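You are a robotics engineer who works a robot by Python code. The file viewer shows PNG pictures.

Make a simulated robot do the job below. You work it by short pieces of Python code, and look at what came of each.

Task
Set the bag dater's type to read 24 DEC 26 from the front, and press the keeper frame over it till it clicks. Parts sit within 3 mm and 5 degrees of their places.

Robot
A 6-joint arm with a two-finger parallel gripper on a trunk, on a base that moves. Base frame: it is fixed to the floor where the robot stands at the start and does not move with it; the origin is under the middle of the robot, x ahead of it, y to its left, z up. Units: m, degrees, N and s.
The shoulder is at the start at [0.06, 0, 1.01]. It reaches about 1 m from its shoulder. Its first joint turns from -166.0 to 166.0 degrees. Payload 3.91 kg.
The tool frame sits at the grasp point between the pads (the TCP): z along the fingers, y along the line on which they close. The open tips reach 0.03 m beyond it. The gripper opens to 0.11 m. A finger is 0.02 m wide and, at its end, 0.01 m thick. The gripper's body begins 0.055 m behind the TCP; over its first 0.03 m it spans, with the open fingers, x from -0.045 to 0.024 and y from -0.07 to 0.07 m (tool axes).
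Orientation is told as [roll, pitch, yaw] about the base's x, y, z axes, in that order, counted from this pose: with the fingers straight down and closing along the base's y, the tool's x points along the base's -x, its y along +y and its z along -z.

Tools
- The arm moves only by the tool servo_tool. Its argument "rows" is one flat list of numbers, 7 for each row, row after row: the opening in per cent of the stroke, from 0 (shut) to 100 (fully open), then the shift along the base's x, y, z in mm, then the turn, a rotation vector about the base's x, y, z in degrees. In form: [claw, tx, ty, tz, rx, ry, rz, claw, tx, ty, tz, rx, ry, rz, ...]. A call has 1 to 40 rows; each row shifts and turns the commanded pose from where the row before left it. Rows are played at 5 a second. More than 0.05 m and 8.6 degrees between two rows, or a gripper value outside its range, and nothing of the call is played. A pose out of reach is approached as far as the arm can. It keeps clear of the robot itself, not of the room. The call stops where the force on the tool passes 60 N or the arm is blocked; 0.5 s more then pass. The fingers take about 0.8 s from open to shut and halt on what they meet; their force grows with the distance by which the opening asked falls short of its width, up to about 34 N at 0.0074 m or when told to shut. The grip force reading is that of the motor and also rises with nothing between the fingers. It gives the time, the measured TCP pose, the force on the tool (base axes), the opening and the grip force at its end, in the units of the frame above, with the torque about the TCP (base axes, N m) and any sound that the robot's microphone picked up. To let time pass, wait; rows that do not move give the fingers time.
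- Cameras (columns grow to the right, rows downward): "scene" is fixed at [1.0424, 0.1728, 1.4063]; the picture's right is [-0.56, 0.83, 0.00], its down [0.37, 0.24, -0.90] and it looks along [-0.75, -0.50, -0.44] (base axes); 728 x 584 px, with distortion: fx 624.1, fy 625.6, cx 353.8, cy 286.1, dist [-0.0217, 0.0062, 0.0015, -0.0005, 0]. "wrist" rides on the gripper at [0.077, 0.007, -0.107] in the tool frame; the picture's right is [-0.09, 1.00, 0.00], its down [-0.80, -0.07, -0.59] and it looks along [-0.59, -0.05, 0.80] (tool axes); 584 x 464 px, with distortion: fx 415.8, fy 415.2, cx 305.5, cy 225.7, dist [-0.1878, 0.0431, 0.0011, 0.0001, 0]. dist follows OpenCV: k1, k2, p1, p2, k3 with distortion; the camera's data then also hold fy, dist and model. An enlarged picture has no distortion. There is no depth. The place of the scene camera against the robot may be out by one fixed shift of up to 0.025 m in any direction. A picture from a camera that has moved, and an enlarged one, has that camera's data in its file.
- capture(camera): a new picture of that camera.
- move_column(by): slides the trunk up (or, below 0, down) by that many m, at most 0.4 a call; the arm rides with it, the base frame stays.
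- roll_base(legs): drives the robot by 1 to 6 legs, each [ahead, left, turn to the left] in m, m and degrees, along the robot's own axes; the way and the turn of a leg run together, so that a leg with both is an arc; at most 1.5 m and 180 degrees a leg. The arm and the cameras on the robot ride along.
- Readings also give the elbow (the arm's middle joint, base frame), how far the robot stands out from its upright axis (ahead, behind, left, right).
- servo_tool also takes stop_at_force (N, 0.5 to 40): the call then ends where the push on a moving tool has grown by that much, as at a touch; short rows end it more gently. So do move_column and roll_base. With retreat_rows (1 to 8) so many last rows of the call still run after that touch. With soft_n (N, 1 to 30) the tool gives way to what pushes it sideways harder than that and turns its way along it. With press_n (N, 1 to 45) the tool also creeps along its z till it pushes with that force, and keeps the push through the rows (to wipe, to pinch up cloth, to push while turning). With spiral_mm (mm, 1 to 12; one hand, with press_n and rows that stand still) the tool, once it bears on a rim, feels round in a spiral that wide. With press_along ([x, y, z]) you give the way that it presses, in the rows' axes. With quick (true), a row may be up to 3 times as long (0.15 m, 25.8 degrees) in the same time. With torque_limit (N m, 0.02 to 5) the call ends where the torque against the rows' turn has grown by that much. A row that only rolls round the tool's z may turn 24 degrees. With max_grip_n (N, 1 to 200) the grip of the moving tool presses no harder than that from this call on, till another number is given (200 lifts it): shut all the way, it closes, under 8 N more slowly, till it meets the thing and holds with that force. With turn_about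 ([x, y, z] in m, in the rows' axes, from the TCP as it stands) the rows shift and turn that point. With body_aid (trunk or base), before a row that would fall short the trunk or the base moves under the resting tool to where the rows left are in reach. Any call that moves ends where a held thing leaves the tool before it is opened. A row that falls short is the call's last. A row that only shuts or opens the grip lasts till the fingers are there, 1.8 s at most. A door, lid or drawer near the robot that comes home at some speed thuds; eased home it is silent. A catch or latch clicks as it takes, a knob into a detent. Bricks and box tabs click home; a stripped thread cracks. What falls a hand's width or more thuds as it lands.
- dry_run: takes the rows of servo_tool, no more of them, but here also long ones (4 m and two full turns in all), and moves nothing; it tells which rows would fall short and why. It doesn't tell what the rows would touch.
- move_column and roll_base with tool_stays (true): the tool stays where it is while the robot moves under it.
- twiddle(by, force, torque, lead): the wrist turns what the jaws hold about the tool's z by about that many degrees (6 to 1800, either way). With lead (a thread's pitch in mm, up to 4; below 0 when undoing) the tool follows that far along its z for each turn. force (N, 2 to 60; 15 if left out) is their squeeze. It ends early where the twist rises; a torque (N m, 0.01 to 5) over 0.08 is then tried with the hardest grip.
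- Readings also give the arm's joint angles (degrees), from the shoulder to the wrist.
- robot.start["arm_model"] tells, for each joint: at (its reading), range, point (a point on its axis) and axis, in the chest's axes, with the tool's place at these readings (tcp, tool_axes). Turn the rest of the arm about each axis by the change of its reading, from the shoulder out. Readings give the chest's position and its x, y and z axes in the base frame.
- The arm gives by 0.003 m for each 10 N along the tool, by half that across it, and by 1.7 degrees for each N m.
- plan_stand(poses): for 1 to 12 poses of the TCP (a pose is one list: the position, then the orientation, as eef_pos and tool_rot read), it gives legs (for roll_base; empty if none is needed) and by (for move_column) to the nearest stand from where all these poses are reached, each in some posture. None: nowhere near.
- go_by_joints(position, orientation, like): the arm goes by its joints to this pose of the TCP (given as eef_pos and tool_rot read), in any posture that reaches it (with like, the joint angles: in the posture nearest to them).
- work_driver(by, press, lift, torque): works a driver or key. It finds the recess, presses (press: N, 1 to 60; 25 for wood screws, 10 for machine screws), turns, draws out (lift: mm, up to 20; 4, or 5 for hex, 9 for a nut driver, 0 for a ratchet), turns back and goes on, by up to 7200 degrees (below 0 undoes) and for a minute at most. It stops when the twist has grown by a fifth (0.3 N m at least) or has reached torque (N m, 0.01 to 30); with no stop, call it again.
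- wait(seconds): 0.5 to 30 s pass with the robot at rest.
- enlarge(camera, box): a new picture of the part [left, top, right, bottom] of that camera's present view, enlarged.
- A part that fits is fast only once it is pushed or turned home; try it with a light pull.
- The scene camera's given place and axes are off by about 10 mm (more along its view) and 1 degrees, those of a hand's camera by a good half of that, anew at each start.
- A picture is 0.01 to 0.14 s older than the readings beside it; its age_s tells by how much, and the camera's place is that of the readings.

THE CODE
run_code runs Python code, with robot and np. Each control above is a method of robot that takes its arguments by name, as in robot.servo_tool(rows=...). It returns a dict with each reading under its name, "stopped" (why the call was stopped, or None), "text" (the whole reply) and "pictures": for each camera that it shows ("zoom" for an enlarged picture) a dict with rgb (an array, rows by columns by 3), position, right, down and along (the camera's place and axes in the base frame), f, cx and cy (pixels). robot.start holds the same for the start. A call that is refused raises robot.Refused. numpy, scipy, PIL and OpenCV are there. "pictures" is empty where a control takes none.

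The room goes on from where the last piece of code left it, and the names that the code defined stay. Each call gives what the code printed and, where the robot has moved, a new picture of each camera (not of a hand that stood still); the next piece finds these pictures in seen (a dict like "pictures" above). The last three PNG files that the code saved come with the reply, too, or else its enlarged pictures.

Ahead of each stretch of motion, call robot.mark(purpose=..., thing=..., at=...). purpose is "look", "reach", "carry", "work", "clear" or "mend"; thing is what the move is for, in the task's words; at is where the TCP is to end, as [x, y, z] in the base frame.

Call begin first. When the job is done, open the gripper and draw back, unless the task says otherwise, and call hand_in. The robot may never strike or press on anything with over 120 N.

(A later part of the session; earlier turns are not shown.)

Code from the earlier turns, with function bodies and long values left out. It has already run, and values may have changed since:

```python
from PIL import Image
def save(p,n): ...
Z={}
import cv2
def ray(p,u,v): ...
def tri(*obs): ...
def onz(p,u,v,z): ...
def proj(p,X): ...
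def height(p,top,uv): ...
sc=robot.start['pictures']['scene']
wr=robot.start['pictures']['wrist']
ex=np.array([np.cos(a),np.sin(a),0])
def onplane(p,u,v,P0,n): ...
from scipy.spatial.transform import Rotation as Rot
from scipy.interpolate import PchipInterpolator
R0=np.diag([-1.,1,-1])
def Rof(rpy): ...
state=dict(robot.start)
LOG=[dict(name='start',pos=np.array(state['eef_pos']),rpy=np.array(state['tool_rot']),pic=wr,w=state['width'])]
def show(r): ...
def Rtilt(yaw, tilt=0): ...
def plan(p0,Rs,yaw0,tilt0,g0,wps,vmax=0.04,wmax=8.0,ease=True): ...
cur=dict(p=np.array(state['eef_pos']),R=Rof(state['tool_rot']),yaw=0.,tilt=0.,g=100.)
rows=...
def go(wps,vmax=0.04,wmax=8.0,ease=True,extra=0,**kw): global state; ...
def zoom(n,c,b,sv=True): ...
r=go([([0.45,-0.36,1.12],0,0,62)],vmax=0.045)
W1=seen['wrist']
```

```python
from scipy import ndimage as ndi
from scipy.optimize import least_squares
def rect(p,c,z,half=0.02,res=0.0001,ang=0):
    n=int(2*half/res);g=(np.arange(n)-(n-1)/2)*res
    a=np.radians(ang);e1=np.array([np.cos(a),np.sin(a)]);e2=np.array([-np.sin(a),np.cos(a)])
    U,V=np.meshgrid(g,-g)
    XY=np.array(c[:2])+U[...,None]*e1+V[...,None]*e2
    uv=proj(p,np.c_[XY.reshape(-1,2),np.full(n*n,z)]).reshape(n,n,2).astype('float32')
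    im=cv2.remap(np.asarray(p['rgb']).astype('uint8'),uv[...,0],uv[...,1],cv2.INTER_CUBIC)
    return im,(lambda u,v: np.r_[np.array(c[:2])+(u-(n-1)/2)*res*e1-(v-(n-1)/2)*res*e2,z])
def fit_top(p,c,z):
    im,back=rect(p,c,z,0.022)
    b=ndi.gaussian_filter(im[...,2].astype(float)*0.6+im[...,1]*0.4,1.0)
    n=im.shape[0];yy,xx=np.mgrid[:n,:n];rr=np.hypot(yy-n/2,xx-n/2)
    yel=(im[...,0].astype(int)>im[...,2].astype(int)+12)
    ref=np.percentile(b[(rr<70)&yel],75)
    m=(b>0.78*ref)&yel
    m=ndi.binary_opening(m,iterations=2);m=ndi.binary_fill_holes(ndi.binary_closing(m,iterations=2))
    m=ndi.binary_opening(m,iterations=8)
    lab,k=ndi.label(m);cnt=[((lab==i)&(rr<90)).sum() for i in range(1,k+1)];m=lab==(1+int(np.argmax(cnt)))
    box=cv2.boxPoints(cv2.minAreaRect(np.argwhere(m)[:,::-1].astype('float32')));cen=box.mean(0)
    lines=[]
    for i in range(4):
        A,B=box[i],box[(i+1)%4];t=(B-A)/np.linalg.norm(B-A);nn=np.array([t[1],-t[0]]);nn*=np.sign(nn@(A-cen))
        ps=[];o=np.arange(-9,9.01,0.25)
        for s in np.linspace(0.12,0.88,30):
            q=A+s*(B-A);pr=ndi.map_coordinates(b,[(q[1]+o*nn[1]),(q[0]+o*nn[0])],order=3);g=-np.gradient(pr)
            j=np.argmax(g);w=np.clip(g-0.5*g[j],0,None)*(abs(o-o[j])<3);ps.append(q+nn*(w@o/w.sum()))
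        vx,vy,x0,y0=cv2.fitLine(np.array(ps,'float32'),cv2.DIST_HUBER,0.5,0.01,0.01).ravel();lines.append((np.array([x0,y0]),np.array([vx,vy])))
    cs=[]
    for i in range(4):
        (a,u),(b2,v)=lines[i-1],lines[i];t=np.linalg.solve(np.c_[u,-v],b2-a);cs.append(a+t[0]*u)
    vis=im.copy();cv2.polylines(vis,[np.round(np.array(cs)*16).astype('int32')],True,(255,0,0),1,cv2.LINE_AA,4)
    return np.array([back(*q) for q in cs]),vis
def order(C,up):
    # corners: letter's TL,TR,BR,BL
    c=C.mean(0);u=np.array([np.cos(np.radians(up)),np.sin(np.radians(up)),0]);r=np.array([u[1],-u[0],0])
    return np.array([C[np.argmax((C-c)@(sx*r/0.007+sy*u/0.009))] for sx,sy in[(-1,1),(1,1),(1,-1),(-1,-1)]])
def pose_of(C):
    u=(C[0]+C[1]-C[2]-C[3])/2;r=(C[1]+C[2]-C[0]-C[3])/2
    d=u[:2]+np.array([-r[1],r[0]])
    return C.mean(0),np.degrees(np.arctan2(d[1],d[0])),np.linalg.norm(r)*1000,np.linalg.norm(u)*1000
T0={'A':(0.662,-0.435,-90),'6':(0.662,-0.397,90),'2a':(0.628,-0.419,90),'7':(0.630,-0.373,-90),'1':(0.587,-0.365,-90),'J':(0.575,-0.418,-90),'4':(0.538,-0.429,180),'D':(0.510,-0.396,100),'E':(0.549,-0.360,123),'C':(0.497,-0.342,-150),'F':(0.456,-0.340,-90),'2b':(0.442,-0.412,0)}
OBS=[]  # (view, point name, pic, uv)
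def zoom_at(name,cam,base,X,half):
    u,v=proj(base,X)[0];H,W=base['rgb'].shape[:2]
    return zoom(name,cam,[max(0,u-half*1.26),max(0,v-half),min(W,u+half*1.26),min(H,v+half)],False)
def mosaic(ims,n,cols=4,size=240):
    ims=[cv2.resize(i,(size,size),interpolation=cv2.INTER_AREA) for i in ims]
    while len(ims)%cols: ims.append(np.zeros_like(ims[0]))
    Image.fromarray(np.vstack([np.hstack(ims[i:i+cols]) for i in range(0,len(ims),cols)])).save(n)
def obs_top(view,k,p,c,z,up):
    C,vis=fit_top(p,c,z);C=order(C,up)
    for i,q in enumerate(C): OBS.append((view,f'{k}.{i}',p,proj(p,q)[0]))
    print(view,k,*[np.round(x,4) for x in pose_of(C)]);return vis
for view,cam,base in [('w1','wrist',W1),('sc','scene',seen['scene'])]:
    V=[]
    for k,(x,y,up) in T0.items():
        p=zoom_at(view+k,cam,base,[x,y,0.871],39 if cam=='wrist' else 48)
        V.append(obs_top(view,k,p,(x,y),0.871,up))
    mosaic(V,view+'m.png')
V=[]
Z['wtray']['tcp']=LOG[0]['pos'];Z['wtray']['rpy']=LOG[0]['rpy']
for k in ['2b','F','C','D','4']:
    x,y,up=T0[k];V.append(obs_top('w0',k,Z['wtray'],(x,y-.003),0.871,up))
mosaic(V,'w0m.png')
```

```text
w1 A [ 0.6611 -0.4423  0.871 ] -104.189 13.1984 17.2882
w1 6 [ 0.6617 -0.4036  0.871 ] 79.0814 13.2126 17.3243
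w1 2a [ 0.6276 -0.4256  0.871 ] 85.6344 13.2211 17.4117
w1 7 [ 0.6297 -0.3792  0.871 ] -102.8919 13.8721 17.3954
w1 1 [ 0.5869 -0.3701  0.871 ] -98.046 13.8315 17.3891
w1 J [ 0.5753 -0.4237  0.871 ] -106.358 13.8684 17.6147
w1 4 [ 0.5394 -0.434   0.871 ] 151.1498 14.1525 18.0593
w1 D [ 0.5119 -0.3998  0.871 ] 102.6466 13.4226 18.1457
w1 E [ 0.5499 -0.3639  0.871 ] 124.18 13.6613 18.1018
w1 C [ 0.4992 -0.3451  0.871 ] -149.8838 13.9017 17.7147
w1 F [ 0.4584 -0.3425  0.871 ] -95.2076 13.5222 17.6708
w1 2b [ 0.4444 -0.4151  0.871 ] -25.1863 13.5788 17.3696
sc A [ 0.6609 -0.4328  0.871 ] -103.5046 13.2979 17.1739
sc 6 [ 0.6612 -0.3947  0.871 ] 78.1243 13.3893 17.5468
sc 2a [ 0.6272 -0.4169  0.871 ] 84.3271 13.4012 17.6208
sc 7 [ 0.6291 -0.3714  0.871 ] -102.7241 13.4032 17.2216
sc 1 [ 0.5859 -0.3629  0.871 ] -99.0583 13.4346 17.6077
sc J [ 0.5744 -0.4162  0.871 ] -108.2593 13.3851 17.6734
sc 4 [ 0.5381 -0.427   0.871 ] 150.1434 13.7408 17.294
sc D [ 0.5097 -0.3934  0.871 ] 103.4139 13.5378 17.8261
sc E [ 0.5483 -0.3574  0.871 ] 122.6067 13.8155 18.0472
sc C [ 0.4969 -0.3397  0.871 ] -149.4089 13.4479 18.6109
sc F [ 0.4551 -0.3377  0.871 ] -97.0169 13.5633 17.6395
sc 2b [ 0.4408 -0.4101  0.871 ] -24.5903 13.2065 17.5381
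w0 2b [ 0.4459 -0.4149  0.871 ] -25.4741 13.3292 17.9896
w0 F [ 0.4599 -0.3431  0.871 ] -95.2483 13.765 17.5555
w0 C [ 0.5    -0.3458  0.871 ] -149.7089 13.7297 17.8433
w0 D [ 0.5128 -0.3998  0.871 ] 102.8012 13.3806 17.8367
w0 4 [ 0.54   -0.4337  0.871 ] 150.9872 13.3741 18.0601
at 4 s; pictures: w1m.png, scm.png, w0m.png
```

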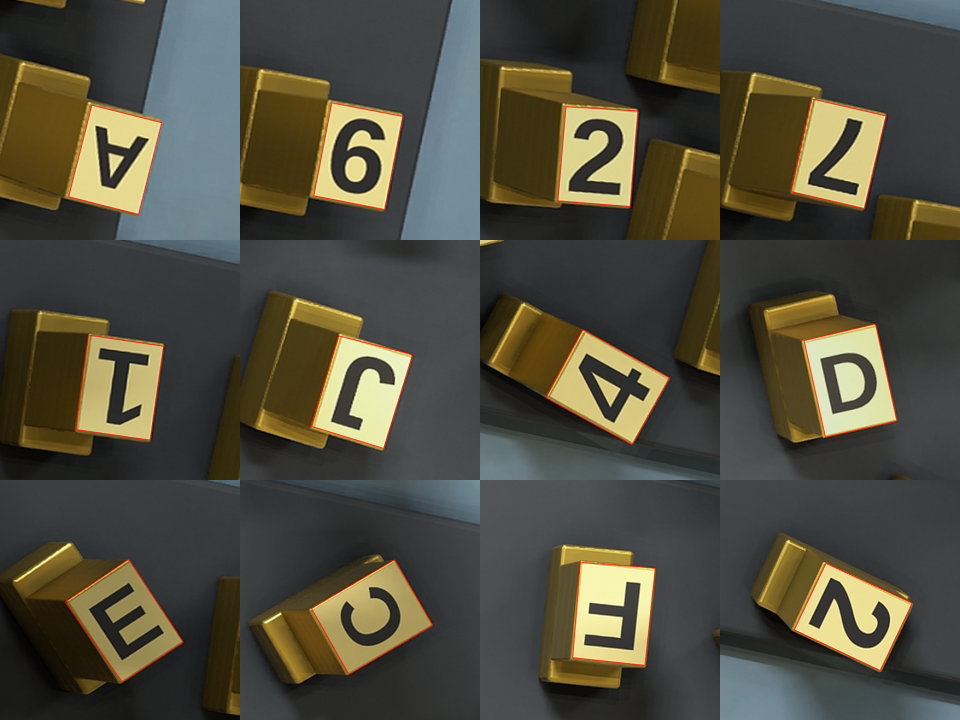

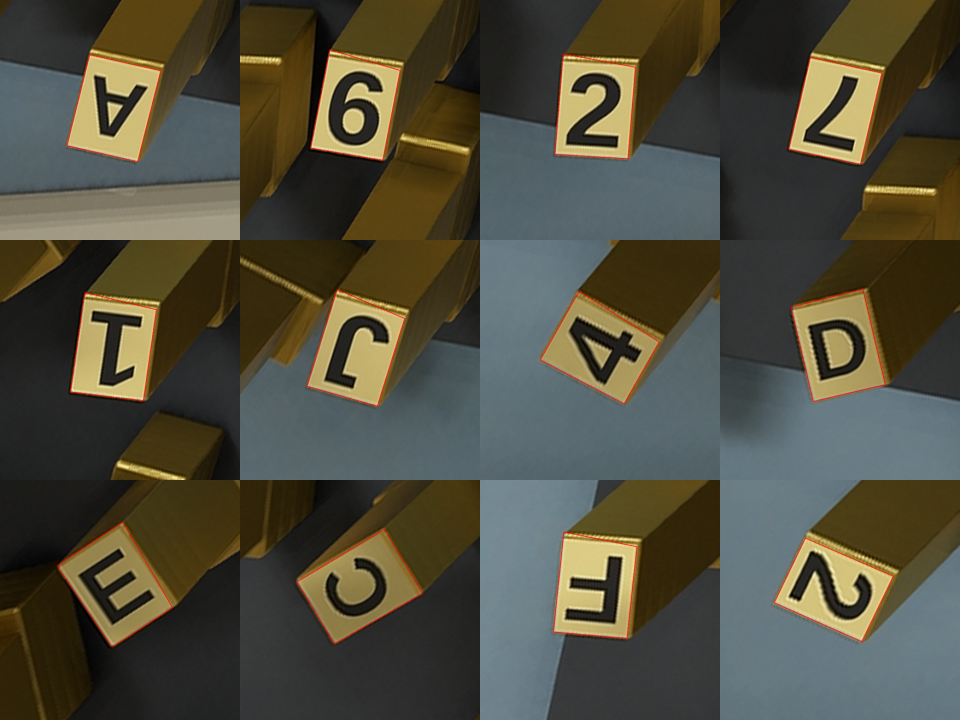

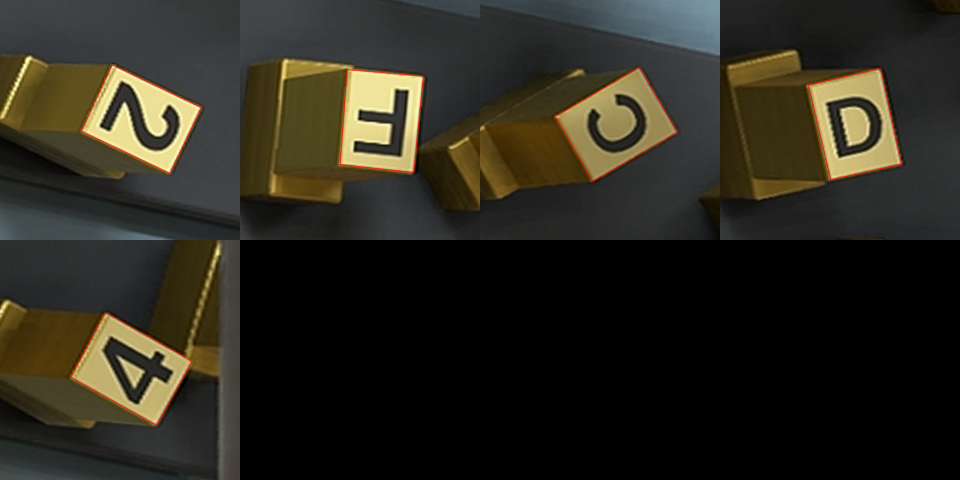

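```python
zoom('fl1','wrist',[150,130,250,210]);zoom('fr1','wrist',[365,115,465,195]);zoom('sf1','scene',[215,180,335,275])
def toolpts(r,pts): return np.array(r['eef_pos'])+np.array(pts)@Rof(r['tool_rot']).T
w=state['width']/2
for n in ['fl1','fr1','sf1']:
    print(n,proj(Z[n],toolpts(state,[[sx*.01,sy*w,.03] for sy in(-1,1) for sx in(1,-1)])))
```

```text
fl1 [[ 370.026   171.9764]
 [ 432.6433  424.3159]
 [1405.9421   86.8663]
 [1393.0457  350.9224]]
fr1 [[-836.6571  258.1133]
 [-774.8604  507.146 ]
 [ 185.6833  174.1186]
 [ 172.9559  434.7143]]
sf1 [[252.504  308.9558]
 [192.9172 335.2322]
 [483.008  372.2043]
 [425.1465 400.7115]]
at 4 s; pictures: fl1.png, fr1.png, sf1.png
```

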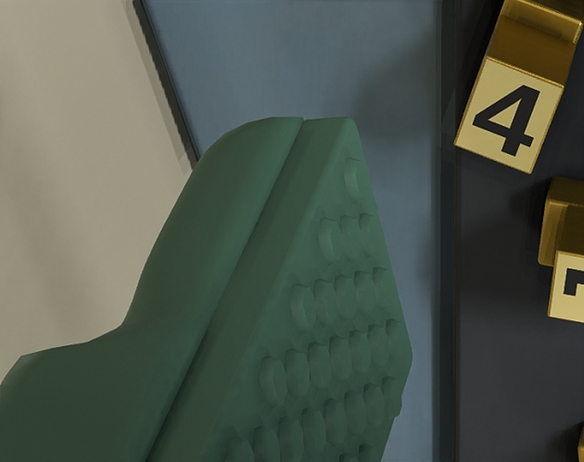

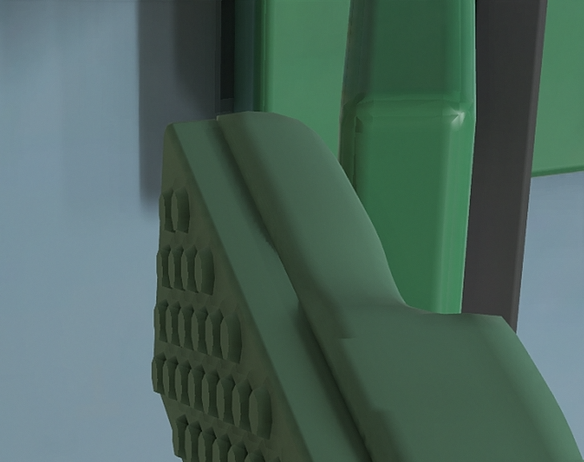

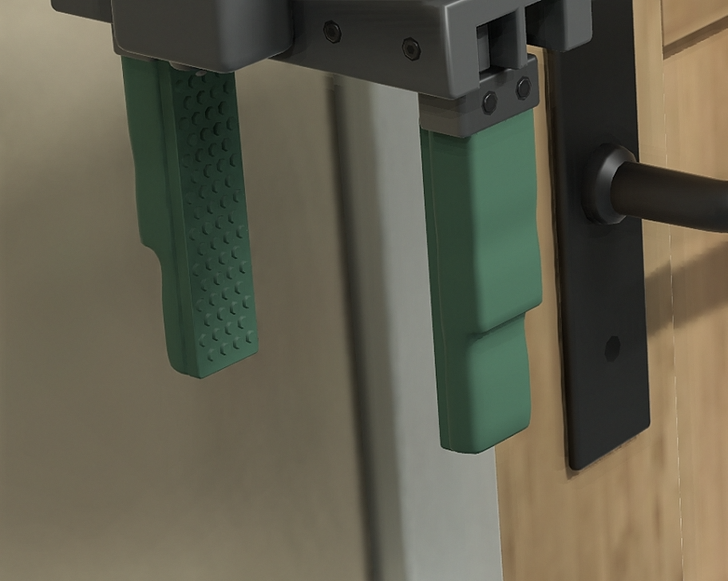

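```python
FO=[]  # (cam, pic, tcp, rpy, tool point, uv)
w1=state['width']/2+0.0005;w0=0.1099/2+0.0005
t1,r1=np.array(state['eef_pos']),np.array(state['tool_rot'])
FO+=[('w',Z['fl1'],t1,r1,[.0095,-w1,.03],(351,118)),('w',Z['fl1'],t1,r1,[-.0095,-w1,.03],(412,360)),('w',Z['fr1'],t1,r1,[.0095,w1,.03],(168,125)),
 ('s',Z['sf1'],t1,r1,[.0095,-w1,.03],(257,351)),('s',Z['sf1'],t1,r1,[-.0095,-w1,.03],(203,378)),('s',Z['sf1'],t1,r1,[-.0095,w1,.03],(441,446)),
 ('s',Z['fing'],LOG[0]['pos'],LOG[0]['rpy'],[.0095,-w0,.03],(192,424)),('s',Z['fing'],LOG[0]['pos'],LOG[0]['rpy'],[-.0095,-w0,.03],(150,432)),('s',Z['fing'],LOG[0]['pos'],LOG[0]['rpy'],[-.0095,w0,.03],(521,460)),
 ('w',wr,LOG[0]['pos'],LOG[0]['rpy'],[.0095,-w0,.03],(158,154.5)),('w',wr,LOG[0]['pos'],LOG[0]['rpy'],[.0095,w0,.03],(448.5,131.5))]
def corr(p,x,dv=None):
    """camera with corrections x (shift and rotvec in the camera's own axes); dv: per view world shift/rot"""
    A=np.c_[p['right'],p['down'],p['along']];U,_,Vt=np.linalg.svd(A);A=U@Vt
    pos=np.array(p['position'])+A@x[:3];A=A@Rot.from_rotvec(x[3:6]).as_matrix()
    if dv is not None:
        Rv=Rot.from_rotvec(dv[3:]).as_matrix();t=p.get('tcp',pos);pos=t+Rv@(pos-t)+dv[:3];A=Rv@A
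    q=dict(p);q.update(position=pos,right=A[:,0],down=A[:,1],along=A[:,2]);return q
CAL={}
def bundle(verbose=True):
    names=sorted({o[1] for o in OBS if len({q[0] for q in OBS if q[1]==o[1]})>1})
    obs=[o for o in OBS if o[1] in names];views=sorted({o[0] for o in obs if not o[0].startswith('sc')})
    X0=np.array([tri(*[(o[2],*o[3]) for o in obs if o[1]==n])[0] for n in names]);ni={n:i for i,n in enumerate(names)}
    groups={}
    for o in obs: groups.setdefault((o[0],id(o[2])),[]).append(o)
    nv=len(views)
    def res(x,det=False):
        xw,xs=x[:6],x[6:12];dv=x[12:12+6*nv].reshape(-1,6);X=x[12+6*nv:].reshape(-1,3);out=[];per={}
        for (v,_),g in groups.items():
            p=g[0][2];q=corr(p,xs) if v.startswith('sc') else corr(p,xw,dv[views.index(v)])
            Xg=X[[ni[o[1]] for o in g]];d=np.linalg.norm(Xg-q['position'],axis=1)[:,None]
            e=(proj(q,Xg)-np.array([o[3] for o in g]))/p['f']*d;out.append(e.ravel()/0.0003);per.setdefault(v,[]).append(e.ravel())
        for c,p,t,r,tp,uv in FO:
            q=corr(p,xw if c=='w' else xs);Xf=t+Rof(r)@np.array(tp);e=(proj(q,Xf)[0]-uv)/p['f']*np.linalg.norm(Xf-q['position'])
            out.append(e/(0.0005 if c=='w' else 0.0008));per.setdefault('f'+c,[]).append(e)
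        out+= [xw[:3]/0.004,xw[3:]/0.008,xs[:3]/0.015,xs[3:]/0.015,(dv[:,:3]/0.0003).ravel(),(dv[:,3:]/0.001).ravel()]
        zt=[ni[n] for n in names if n.split('.')[0] in T0]
        out.append((X[zt,2]-X[zt,2].mean())/0.0003)
        if det: return per
        return np.concatenate(out)
    x0=np.r_[CAL.get('w',np.zeros(6)),CAL.get('s',np.zeros(6)),np.zeros(6*nv),X0.ravel()]
    s=least_squares(res,x0,loss='soft_l1',x_scale=0.001,max_nfev=30)
    x=s.x;CAL.update(w=x[:6],s=x[6:12],dv=dict(zip(views,x[12:12+6*nv].reshape(-1,6))),X=dict(zip(names,x[12+6*nv:].reshape(-1,3))))
    cov=np.linalg.inv(s.jac.T@s.jac);sd=np.sqrt(np.diag(cov))
    print('wrist',x[:3]*1000,np.degrees(x[3:6]),'sd',sd[:3]*1000);print('scene',x[6:9]*1000,np.degrees(x[9:12]));print('pt sd',sd[-3:]*1000)
    for v,e in res(x,True).items(): e=np.concatenate(e);print(v,'rms mm',round(float(np.sqrt((e**2).mean())*1000),2),np.round(CAL['dv'][v][:3]*1000,2) if v in views else '',np.round(np.degrees(CAL['dv'][v][3:]),2) if v in views else np.round(e*1000,1) if v[0]=='f' else '')
    for k in T0:
        if k+'.0' in ni: print(k,*[np.round(a,4) for a in pose_of(np.array([CAL['X'][f'{k}.{i}'] for i in range(4)]))])
bundle()
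```

```text
wrist [ 1.0445  4.0375 -3.4171] [-0.2875  0.1503 -0.0177] sd [0.4802 0.4744 0.5517]
scene [  3.9652 -21.2966  14.2439] [-0.8365 -0.6037  0.6124]
pt sd [0.7815 0.8403 0.9684]
w1 rms mm 0.13 [-0.15 -0.06  0.07] [-0.02  0.01  0.  ]
sc rms mm 0.16  
w0 rms mm 0.15 [0.1  0.03 0.03] [ 0.02 -0.02 -0.  ]
fw rms mm 0.39  [ 0.2 -0.2  0.1 -0.4 -0.5 -0.4  0.3  0.6 -0.   0.6]
fs rms mm 0.32  [ 0.5 -0.5 -0.3 -0.3 -0.1 -0.2  0.1 -0.3  0.3  0.  -0.6  0.3]
A [ 0.6582 -0.4385  0.8849] -103.9926 13.0112 16.9496
6 [ 0.6586 -0.4006  0.885 ] 78.7192 13.087 17.0971
2a [ 0.6253 -0.4222  0.8849] 85.1496 13.109 17.2067
7 [ 0.6273 -0.3769  0.885 ] -102.8008 13.2872 17.0166
1 [ 0.5852 -0.368   0.8849] -98.2159 13.3608 17.1201
J [ 0.574  -0.4206  0.8849] -106.6172 13.3899 17.2313
4 [ 0.5389 -0.4306  0.8848] 150.8318 13.5566 17.339
D [ 0.5117 -0.3971  0.885 ] 102.8662 13.133 17.6735
E [ 0.5489 -0.362   0.8849] 123.6848 13.3787 17.6347
C [ 0.4992 -0.3438  0.8849] -149.8387 13.471 17.5785
F [ 0.4593 -0.3412  0.885 ] -95.5578 13.2937 17.2915
2b [ 0.4456 -0.4121  0.885 ] -25.3255 13.177 17.1326
at 4 s; pictures: none, as the robot has not moved
```

```python
cw=lambda p,v=None: corr(p,CAL['w'],CAL['dv'].get(v))
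cs=lambda p: corr(p,CAL['s'])
zoom('w1s1','wrist',[460,75,560,155]);zoom('w1s2','wrist',[465,0,565,80]);save(Z['w1slot'],'w1slot.png')
```

```text
at 4 s; pictures: w1s1.png, w1s2.png, w1slot.png
```

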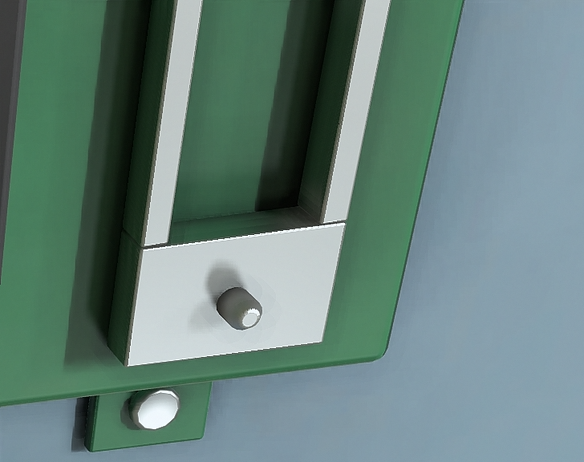

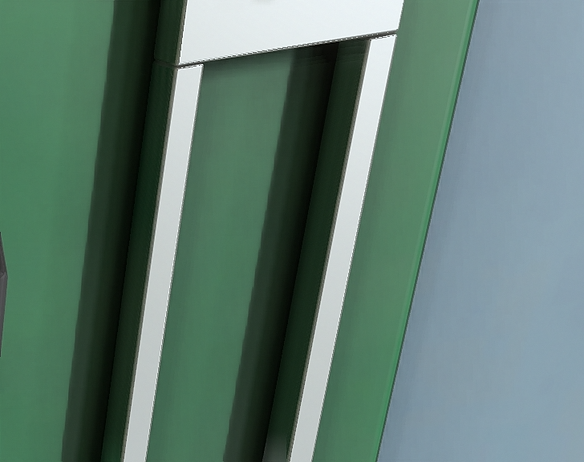

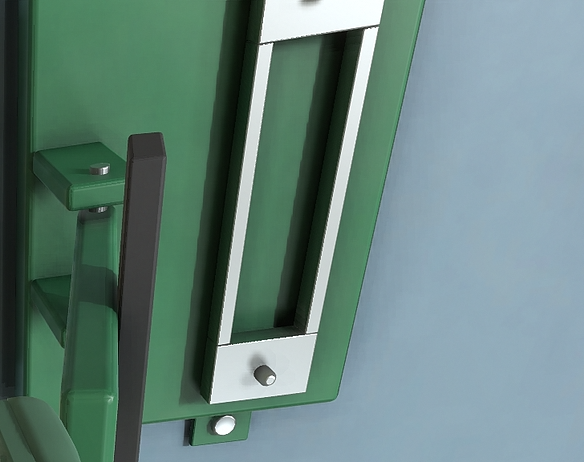

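```python
S=Z['slot']
for n,a,b in [('o1',(86,449),('w1s1',127,366)),('o2',(248,516),('w1s1',323,341)),('i1',(172,384),('w1s1',168,244)),('i2',(293,432),('w1s1',321,225.5)),('i3',(527,155),('w1s2',369,38)),('i4',(414,115),('w1s2',203,63)),('pinA',(195,414),('w1s1',251,318))]:
    OBS.append(('sc','S.'+n,S,np.array(a,float)));OBS.append(('w1','S.'+n,Z[b[0]],np.array(b[1:],float)))
OBS.append(('w0','S.pinA',Z['wdater'],np.array([324.,391])));Z['wdater']['tcp']=LOG[0]['pos']
Z['wframe']['tcp']=LOG[0]['pos']
OBS.append(('w0','K.hB',Z['wframe'],np.array([534.,125])));OBS.append(('sc','K.hB',Z['frame'],np.array([513.,145])))
bundle()
X=CAL['X']
for k in X:
    if k[0] in 'SK':print(k,X[k])
for a,b in [('i1','i2'),('i2','i3'),('i3','i4'),('i1','i4')]:
    d=X['S.'+a]-X['S.'+b];print(a,b,np.linalg.norm(d),np.degrees(np.arctan2(d[1],d[0])))
c0=np.mean([X['S.i%d'%i] for i in(1,2,3,4)],0);print(c0)
print('floor',height(cs(S),X['S.i4'],(415,152)))
T=cs(Z['tray1']);q=onz(T,411,275,X['7.0'][2]);zs=height(T,q,(419,333));w=[onz(T,*v,zs) for v in [(371,291),(431,347),(487,316)]]
print('shoulder',zs,[np.linalg.norm(w[i]-w[i+1]) for i in range(2)],height(T,w[1],(437,379)))
L=cs(Z['lever'])
for nm,uv,off in [('top near back',(233,75),0.013),('top near front',(252,75),0.013),('top far front',(303,41),-0.013),('platen near top back',(234,256),.049),('platen near bot',(268,318),.049),('platen far top',(416,124),-.049),('cheek top',(355,430),0.022),('hinge',(323,448),.025)]:
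    print(nm,onplane(L,*uv,c0+off*ex,ex))
for uv in [(272,325),(55,478),(160,404)]: print(uv,onz(cs(sc),*uv,0.854))
for uv in [(133,0),(182,150),(222,270)]: print('w',uv,onz(cw(W1),*uv,0.854))
```

```text
wrist [ 1.0075  3.9729 -3.3564] [-0.308   0.1589  0.0055] sd [0.4423 0.4394 0.5071]
scene [  3.6822 -20.9754  14.8164] [-0.811  -0.5919  0.6247]
pt sd [0.8086 0.7693 0.8111]
w1 rms mm 0.13 [-0.13 -0.05  0.07] [-0.03  0.02  0.02]
sc rms mm 0.15  
w0 rms mm 0.16 [0.09 0.02 0.02] [ 0.03 -0.02 -0.02]
fw rms mm 0.39  [ 0.2 -0.2  0.1 -0.4 -0.5 -0.4  0.2  0.7  0.   0.6]
fs rms mm 0.3  [ 0.5 -0.4 -0.3 -0.3 -0.  -0.1  0.1 -0.3  0.2  0.  -0.5  0.2]
A [ 0.6581 -0.4384  0.8852] -104.0015 13.0005 16.9356
6 [ 0.6585 -0.4006  0.8853] 78.7096 13.0767 17.0842
2a [ 0.6252 -0.4222  0.8852] 85.1422 13.0999 17.1916
7 [ 0.6272 -0.3768  0.8853] -102.8113 13.2766 17.0034
1 [ 0.5852 -0.368   0.8852] -98.2196 13.3518 17.104
J [ 0.574  -0.4205  0.8852] -106.6244 13.3788 17.2152
4 [ 0.5389 -0.4306  0.8852] 150.7973 13.5458 17.3225
D [ 0.5117 -0.397   0.8853] 102.8492 13.1239 17.6607
E [ 0.5489 -0.362   0.8852] 123.6796 13.3697 17.6184
C [ 0.4993 -0.3437  0.8852] -149.86 13.4636 17.574
F [ 0.4593 -0.3412  0.8853] -95.5768 13.283 17.2881
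2b [ 0.4457 -0.4121  0.8853] -25.344 13.1661 17.1154
K.hB [0.3744 0.0346 0.8592]
S.i1 [ 0.5236 -0.1947  0.8828]
S.i2 [ 0.5224 -0.1675  0.883 ]
S.i3 [ 0.424  -0.1725  0.8827]
S.i4 [ 0.4252 -0.1997  0.8826]
S.o1 [ 0.5476 -0.198   0.8827]
S.o2 [ 0.5457 -0.1619  0.8828]
S.pinA [ 0.5356 -0.1808  0.8908]
i1 i2 0.027235607575462218 -87.51034029734569
i2 i3 0.09852434702821418 2.895506454942369
i3 i4 0.027248118501536658 92.59449537818257
i1 i4 0.09847439260521149 2.90316948680701
[ 0.4738 -0.1836  0.8828]
floor 0.8727551589521987
shoulder 0.8695908660836683 [np.float64(0.02471170253826984), np.float64(0.013536006440829189)] 0.8607221221471247
top near back [ 0.493  -0.2953  1.0407]
top near front [ 0.4926 -0.2876  1.0428]
top far front [ 0.4665 -0.2868  1.0438]
platen near top back [ 0.5276 -0.27    0.9984]
platen near bot [ 0.527  -0.2581  0.9787]
platen far top [ 0.4294 -0.2684  0.9999]
cheek top [ 0.4993 -0.2466  0.9218]
hinge [ 0.5029 -0.2578  0.912 ]
(272, 325) [ 0.3102 -0.5025  0.854 ]
(55, 478) [ 0.7484 -0.4854  0.854 ]
(160, 404) [ 0.5736 -0.492   0.854 ]
w (133, 0) [ 0.3996 -0.5042  0.854 ]
w (182, 150) [ 0.5496 -0.4945  0.854 ]
w (222, 270) [ 0.7176 -0.4877  0.854 ]
at 4 s; pictures: none, as the robot has not moved
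```

```python
def piece(k):
    c,U,_,_=pose_of(np.array([CAL['X'][f'{k}.{i}'] for i in range(4)]));return c,U
def dirv(a): return np.array([np.cos(np.radians(a)),np.sin(np.radians(a)),0])
OFF=0.0043
def grasp_pose(k,depth=0.011):
    c,U=piece(k);return c+OFF*dirv(U+90)+[0,0,0.03-depth],U
g6,U=grasp_pose('6');print(g6,U)
robot.mark(purpose='reach',thing='type 6',at=g6.tolist())
r=go([(g6+[-0.045,0.008,0.10],U-90+2,0,34),(g6+[0,0,0.036],U-90,0,25.5)],extra=1)
```

```text
[ 0.6543 -0.3997  0.9043] 78.70960975342997
{'time': 6.7, 'eef_pos': [0.6542, -0.4, 0.9399], 'tool_rot': [0.1, -0.2, -11.4], 'contact_force': [0.0, -0.6, 0.8], 'wrist_torque': [0.03, -0.02, 0.0], 'width': 0.0317, 'grasp_force': 0.1, 'joint angles': [28.7, 63.2, 0.0, 34.9, 0.0, 81.7, -17.5], 'stopped': None}
err mm [-0.0625 -0.2731 -0.3781] deg [ 0.0587 -0.2158 -0.1094]
at 7 s; pictures: scene, wrist
```

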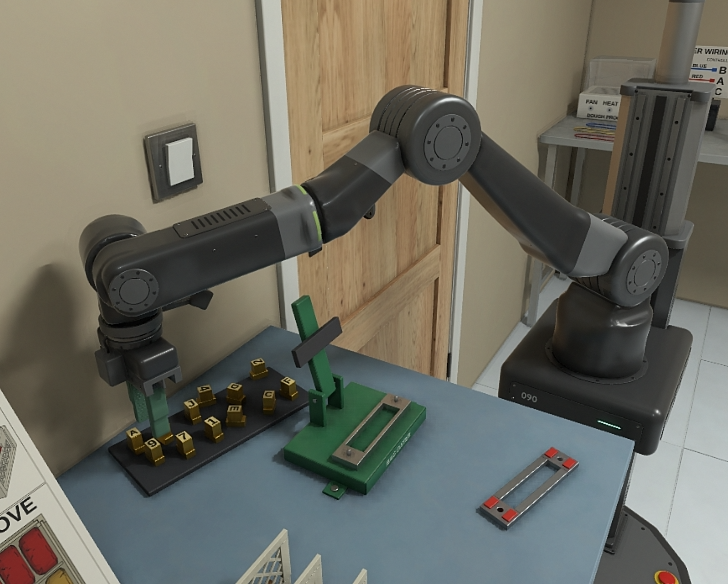

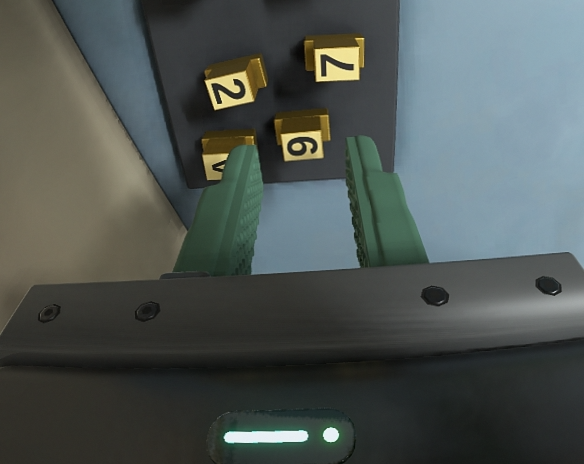

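```python
def obs_view(view,keys,ztop=None):
    base=seen['wrist'];V=[]
    for k in keys:
        c,U=piece(k);p=zoom_at(view+k,'wrist',cw(base),c,42)
        C,vis=fit_top(cw(p),c,c[2]);C=order(C,U)
        for i,q in enumerate(C): OBS.append((view,f'{k}.{i}',p,proj(cw(p),q)[0]))
        print(view,k,*[np.round(x,4) for x in pose_of(C)],'was',c,round(U,1));V.append(vis)
    mosaic(V,view+'m.png',cols=len(V))
obs_view('w2',['6','7','2a'])
zoom('f2','wrist',[215,95,395,235]);zoom('s2','scene',[60,190,260,480])
r=robot.capture(camera='wrist');print(r['text'])
```

```text
w2 6 [ 0.6584 -0.4021  0.8853] 79.1501 12.9619 16.8821 was [ 0.6585 -0.4006  0.8853] 78.7
w2 7 [ 0.6273 -0.3784  0.8853] -102.376 13.1199 16.9113 was [ 0.6272 -0.3768  0.8853] -102.8
w2 2a [ 0.6253 -0.4237  0.8852] 85.4519 12.965 16.8961 was [ 0.6252 -0.4222  0.8852] 85.1
taken
at 7 s; pictures: w2m.png, f2.png, s2.png
```

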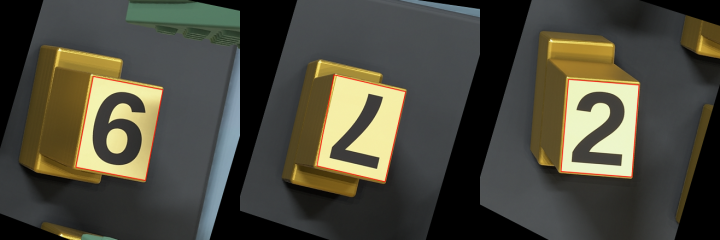

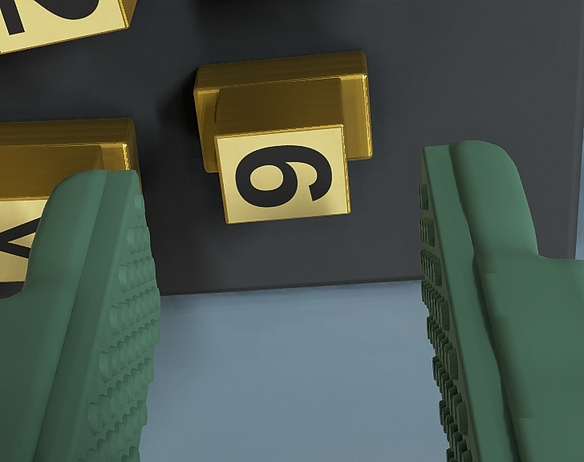

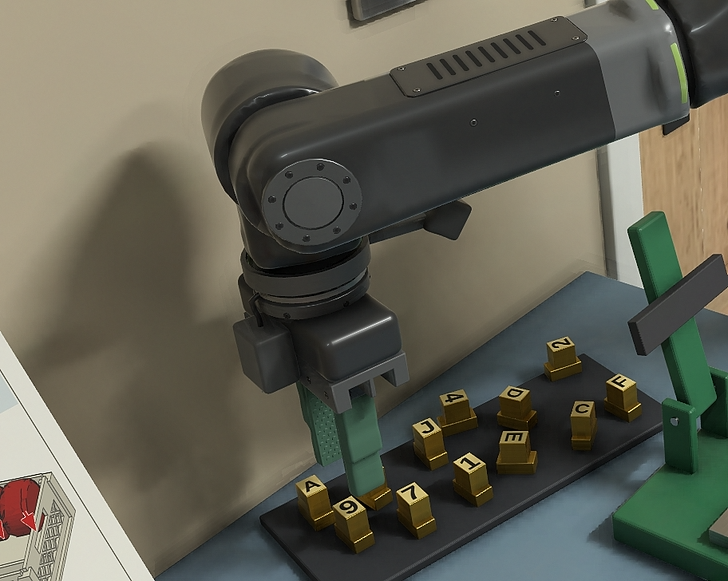

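```python
t2,r2=np.array(state['eef_pos']),np.array(state['tool_rot']);w2=state['width']/2+0.0005
print(Z['f2']['f'],proj(cw(Z['f2']),toolpts(state,[[.0095,-w2,.03],[.0095,w2,.03],[-.0095,-w2,.03]])))
FO+=[('w',Z['f2'],t2,r2,[.0095,-w2,.03],(137,171)),('w',Z['f2'],t2,r2,[.0095,w2,.03],(424,147))]
bundle()
g6,U=grasp_pose('6');print(g6,U)
cA,UA=piece('A');print('A rel',(cA-g6)@dirv(U),(cA-g6)@dirv(U+90))
```

```text
1310.2 [[145.078  172.0518]
 [421.8895 150.3729]
 [167.8366 309.1149]]
wrist [ 1.602   4.6377 -1.5537] [ 0.1341 -0.0453 -0.0955] sd [0.4266 0.4788 0.9034]
scene [  5.2155 -12.508    5.4931] [-0.7404 -0.6204  0.5927]
pt sd [1.0005 0.9388 3.6661]
w1 rms mm 0.14 [-0.97 -0.09 -2.76] [-0.09  0.01  0.02]
sc rms mm 0.2  
w0 rms mm 0.23 [-2.99 -0.17  0.86] [ 0.03  0.   -0.02]
w2 rms mm 0.17 [ 0.29  0.45 -4.46] [ 0.01 -0.01  0.  ]
fw rms mm 0.47  [-0.2  0.  -0.3  0.  -0.2 -0.2 -0.3  0.9  0.6  0.8  0.8  0.3 -0.1  0.6]
fs rms mm 4.3  [ 0.9 -7.4  0.2 -7.4 -0.1 -7.3 -0.6 -4.4 -0.4 -4.1 -2.1 -4.1]
A [ 0.6609 -0.4411  0.8735] -103.9701 13.2016 17.2229
6 [ 0.6613 -0.4026  0.8736] 78.9335 13.2657 17.36
2a [ 0.6274 -0.4248  0.8735] 85.4282 13.3446 17.3866
7 [ 0.6294 -0.3783  0.8736] -102.605 13.5152 17.3694
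1 [ 0.5868 -0.3694  0.8736] -98.1996 13.5545 17.3951
J [ 0.5755 -0.4228  0.8736] -106.6131 13.5934 17.5418
4 [ 0.5398 -0.4331  0.8735] 150.9497 13.8007 17.6053
D [ 0.5122 -0.3989  0.8737] 102.8641 13.3117 17.9545
E [ 0.55   -0.3633  0.8737] 123.6863 13.5799 17.9233
C [ 0.4995 -0.3448  0.8736] -149.834 13.6771 17.8179
F [ 0.459  -0.3421  0.8738] -95.6012 13.4835 17.5629
2b [ 0.4452 -0.4142  0.8738] -25.2396 13.3979 17.4004
[ 0.6571 -0.4018  0.8926] 78.93348026818832
A rel -0.03785369003886157 -0.011256836941247829
at 7 s; pictures: none, as the robot has not moved
```

```python
def bundle(sig_t=0.0003,sig_r=0.0015,show_p=True):
    names=sorted({o[1] for o in OBS if len({q[0] for q in OBS if q[1]==o[1]})>1})
    obs=[o for o in OBS if o[1] in names];views=sorted({o[0] for o in obs if not o[0].startswith('sc')})
    X0=np.array([tri(*[((cs if o[0].startswith('sc') else cw)(o[2]),*o[3]) for o in obs if o[1]==n])[0] for n in names]);ni={n:i for i,n in enumerate(names)}
    groups={}
    for o in obs: groups.setdefault((o[0],id(o[2])),[]).append(o)
    G=[(v,g[0][2],[ni[o[1]] for o in g],np.array([o[3] for o in g])) for (v,_),g in groups.items()]
    nv=len(views);zt=[ni[n] for n in names if n.split('.')[0] in T0];zs=[ni[n] for n in names if n[:3] in('S.i','S.o')]
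    def res(x,det=False):
        xw,xs=x[:6],x[6:12];dv=x[12:12+6*nv].reshape(-1,6);X=x[12+6*nv:].reshape(-1,3);out=[];per={}
        for v,p,idx,uv in G:
            q=corr(p,xs) if v.startswith('sc') else corr(p,xw,dv[views.index(v)])
            Xg=X[idx];d=np.linalg.norm(Xg-q['position'],axis=1)[:,None]
            e=(proj(q,Xg)-uv)/p['f']*d;out.append(e.ravel()/0.00025);per.setdefault(v,[]).append(e.ravel())
        for c,p,t,r,tp,uv in FO:
            q=corr(p,xw if c=='w' else xs);Xf=t+Rof(r)@np.array(tp);e=(proj(q,Xf)[0]-uv)/p['f']*np.linalg.norm(Xf-q['position'])
            out.append(e/(0.0005 if c=='w' else 0.0008));per.setdefault('f'+c,[]).append(e)
        out+= [xw[:3]/0.004,xw[3:]/0.008,xs[:3]/0.015,xs[3:]/0.015,(dv[:,:3]/sig_t).ravel(),(dv[:,3:]/sig_r).ravel()]
        out.append((X[zt,2]-X[zt,2].mean())/0.0003);out.append((X[zs,2]-X[zs,2].mean())/0.0002)
        if det: return per
        return np.concatenate(out)
    x=np.r_[CAL['w'],CAL['s'],np.zeros(6*nv),X0.ravel()]
    for it in range(4):
        r0=res(x);J=np.array([(res(x+1e-6*e)-r0)/1e-6 for e in np.eye(len(x))]).T
        st=np.linalg.lstsq(J,-r0,rcond=None)[0];x=x+st
        if abs(st).max()<2e-5:break
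    CAL.update(w=x[:6],s=x[6:12],dv=dict(zip(views,x[12:12+6*nv].reshape(-1,6))),X=dict(zip(names,x[12+6*nv:].reshape(-1,3))))
    sd=np.sqrt(np.diag(np.linalg.inv(J.T@J)))
    print('wrist',x[:3]*1000,np.degrees(x[3:6]),'sd',sd[:3]*1000);print('scene',x[6:9]*1000,np.degrees(x[9:12]));print('pt sd',sd[-3:]*1000,it)
    for v,e in res(x,True).items(): e=np.concatenate(e);print(v,'rms mm',round(float(np.sqrt((e**2).mean())*1000),2),np.round(CAL['dv'][v][:3]*1000,2) if v in views else '',np.round(np.degrees(CAL['dv'][v][3:]),2) if v in views else np.round(e*1000,1) if v[0]=='f' else '')
    if show_p:
      for k in ['6','2a','C','E','D','4','2b']: print(k,*[np.round(a,4) for a in pose_of(np.array([CAL['X'][f'{k}.{i}'] for i in range(4)]))])
    X=CAL['X'];d=X['S.i1']+X['S.i2']-X['S.i3']-X['S.i4']
    print('slot',np.mean([X['S.i%d'%i] for i in(1,2,3,4)],0),np.degrees(np.arctan2(d[1],d[0])),np.linalg.norm(d)/2)
bundle()
g6,U=grasp_pose('6');print(g6,U)
```

```text
wrist [ 1.5693  4.2106 -3.4187] [-0.2537 -0.0104  0.0279] sd [0.3229 0.3013 0.4037]
scene [  2.1239 -20.519   14.6617] [-0.7936 -0.522   0.7115]
pt sd [0.516  0.4007 0.6107] 2
w1 rms mm 0.12 [ 0.   -0.21  0.04] [-0.12  0.04  0.02]
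sc rms mm 0.15  
w0 rms mm 0.14 [0.06 0.02 0.1 ] [ 0.1  -0.04 -0.02]
w2 rms mm 0.1 [-0.18  0.23  0.01] [ 0.01  0.01 -0.01]
fw rms mm 0.44  [ 0.1 -0.2  0.  -0.5 -0.7 -0.6  0.2  0.6 -0.1  0.4  0.9  0.1 -0.4  0.3]
fs rms mm 0.42  [ 1.  -0.4  0.2 -0.3  0.5 -0.2 -0.2 -0.3 -0.   0.  -0.7  0. ]
6 [ 0.6584 -0.4019  0.8849] 78.8467 13.0642 17.0162
2a [ 0.6252 -0.4234  0.8849] 85.2607 13.0833 17.0843
C [ 0.4993 -0.3447  0.8848] -149.9619 13.4717 17.5751
E [ 0.5489 -0.363   0.8849] 123.5841 13.371 17.6276
D [ 0.5116 -0.398   0.8849] 102.7651 13.125 17.6811
4 [ 0.5388 -0.4317  0.8848] 150.7106 13.5516 17.3397
2b [ 0.4455 -0.413   0.8849] -25.3903 13.1829 17.1615
slot [ 0.474  -0.1845  0.8822] 2.7732249115908867 0.09847123137666437
[ 0.6542 -0.4011  0.9039] 78.84671284050883
at 7 s; pictures: none, as the robot has not moved
```

```python
def grip(claw,n=1,**kw):
    global state
    r=robot.servo_tool(rows=[claw,0,0,0,0,0,0]*n,**kw);state=r;cur['g']=claw;show(r);return r
r=go([(g6,U-90,0,25.5)],vmax=0.012)
if not r['stopped']: r=grip(0,1,max_grip_n=20)
```

```text
{'time': 8.3, 'eef_pos': [0.6547, -0.4027, 0.9035], 'tool_rot': [0.2, -0.3, -11.4], 'contact_force': [-0.2, 0.8, 0.1], 'wrist_torque': [-0.02, 0.0, -0.04], 'width': 0.0279, 'grasp_force': 0.1, 'joint angles': [28.8, 65.3, 0.0, 36.7, 0.1, 77.6, -17.6], 'stopped': None}
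err mm [ 0.4848 -1.6335 -0.4278] deg [ 0.1375 -0.3333 -0.2462]
{'time': 9.3, 'eef_pos': [0.6542, -0.4028, 0.9036], 'tool_rot': [0.2, 0.0, -11.3], 'contact_force': [-0.3, -0.1, 0.6], 'wrist_torque': [0.01, 0.01, 0.03], 'width': 0.0171, 'grasp_force': 19.4, 'joint angles': [28.8, 65.4, 0.0, 36.6, 0.1, 77.9, -17.6], 'stopped': None}
at 9 s; pictures: scene, wrist
```

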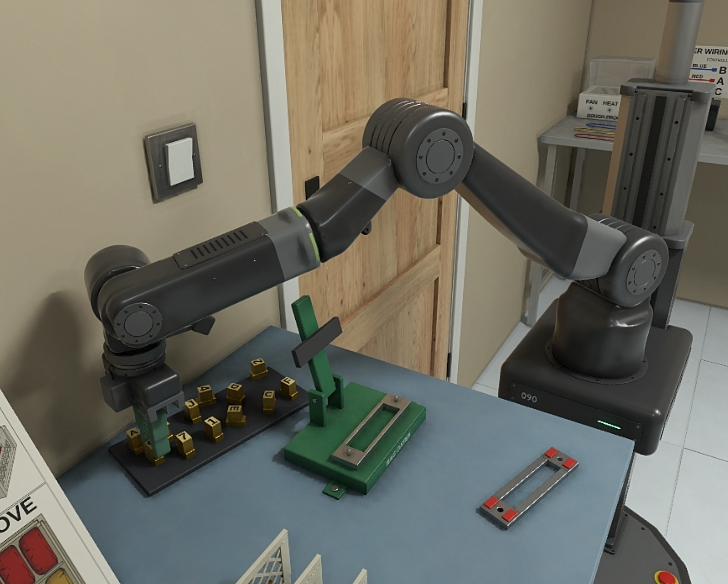

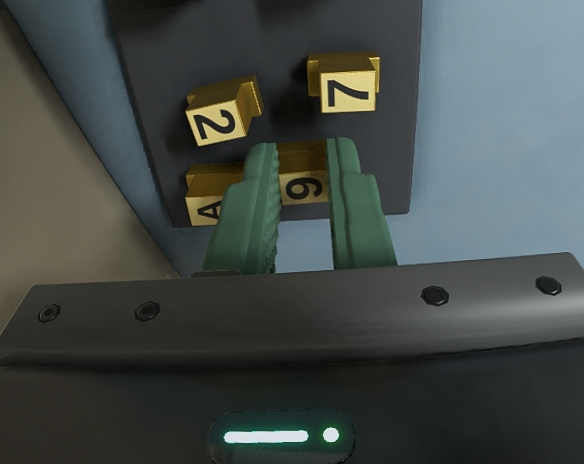

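```python
obs_view('w3',['7','2a'])
zoom('h6','wrist',[245,125,365,220]);zoom('s3','scene',[105,385,225,480])
print(state['text'])
```

```text
w3 7 [ 0.627  -0.3774  0.8849] -102.4213 13.127 16.9042 was [ 0.6272 -0.3781  0.8849] -102.7
w3 2a [ 0.625  -0.4226  0.8849] 85.3457 12.9443 16.9029 was [ 0.6252 -0.4234  0.8849] 85.3
time: 9.3
eef_pos: [0.6542, -0.4028, 0.9036]
tool_rot: [0.2, 0.0, -11.3]
contact_force: [-0.3, -0.1, 0.6]
mean force: [-0.15, 0.01, 0.07]
wrist_torque: [0.01, 0.01, 0.03]
width: 0.0171
grasp_force: 19.4
joint angles: [28.8, 65.4, 0.0, 36.6, 0.1, 77.9, -17.6]
elbow: [0.3843, -0.1785, 1.2326]
joints allow a turn about the tool's z of: [190.0, -150.0]
trunk travel left (down, up): [-0.425, 0.115]
robot x, y, heading: [-0.0032, -0.0014, -0.1]
stands out: [0.735, 0.28, 0.28, 0.461]
chest position: [0.0018, -0.0015, 1.0107]
chest axes: [[1.0, 0.0, -0.0018], [0.0, 1.0, 0.0014], [0.0018, -0.0014, 1.0]]
at 9 s; pictures: w3m.png, h6.png, s3.png
```

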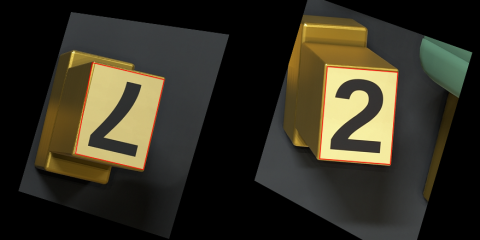

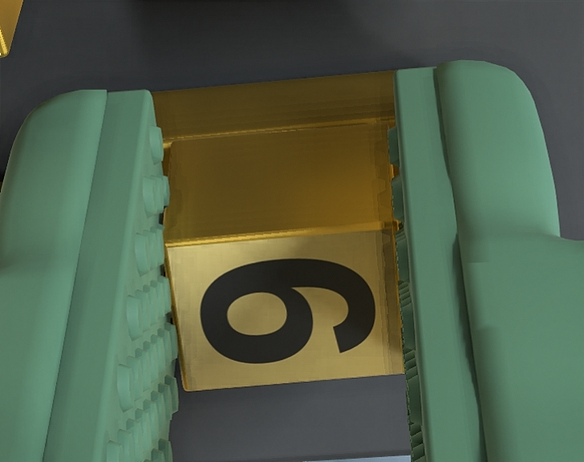

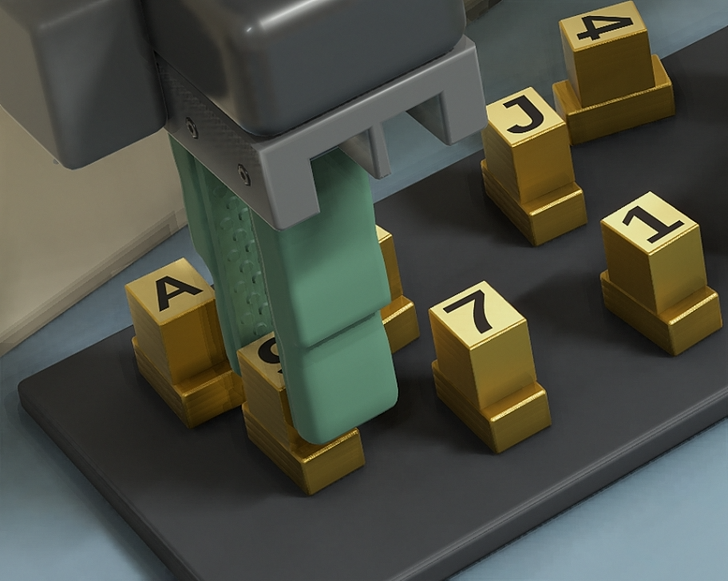

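```python
bundle(0.0004,0.003,False)
def gridimg(p,c,z,half,res,ang,step=0.005):
    im,back=rect(p,c,z,half,res,ang);im=np.ascontiguousarray(im);n=im.shape[0]
    for k in np.arange(-int(half/0.001),int(half/0.001)+1):
        q=int(round((n-1)/2+k*0.001/res));L=14 if k%5==0 else 6
        for y0 in (0,n-L): cv2.line(im,(q,y0),(q,y0+L),(255,0,0),1)
        for x0 in (0,n-L): cv2.line(im,(x0,q),(x0+L,q),(255,0,0),1)
    return im
c,U7=piece('7')
a=gridimg(cw(Z['w37'],'w3'),c,c[2],0.015,0.00005,U7-90);b=gridimg(cw(Z['w37'],'w3'),c,c[2]-0.0157,0.015,0.00005,U7-90)
Image.fromarray(np.hstack([a,b])).save('g7.png');save(Z['w37'],'w37.png');save(Z['w32a'],'w32a.png')
```

```text
wrist [ 1.4615  4.3493 -3.4521] [-0.2138  0.0279  0.0189] sd [0.4277 0.4009 0.4119]
scene [  2.586  -20.7042  14.6641] [-0.8045 -0.5412  0.6802]
pt sd [0.5175 0.388  0.6133] 1
w1 rms mm 0.12 [ 0.03 -0.01  0.05] [-0.14  0.04  0.02]
sc rms mm 0.15  
w0 rms mm 0.14 [ 0.04 -0.09  0.12] [ 0.11 -0.06 -0.04]
w2 rms mm 0.08 [-0.27  0.46 -0.06] [ 0.07  0.02 -0.01]
w3 rms mm 0.09 [ 0.01 -0.35  0.19] [-0.03  0.01  0.01]
fw rms mm 0.44  [ 0.1 -0.2  0.  -0.5 -0.7 -0.6  0.2  0.6 -0.1  0.4  0.9  0.  -0.4  0.3]
fs rms mm 0.37  [ 0.8 -0.5  0.  -0.3  0.3 -0.2 -0.1 -0.3  0.1 -0.  -0.6  0. ]
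slot [ 0.4738 -0.1842  0.8822] 2.7913330690430063 0.0984704807785842
at 9 s; pictures: g7.png, w37.png, w32a.png
```

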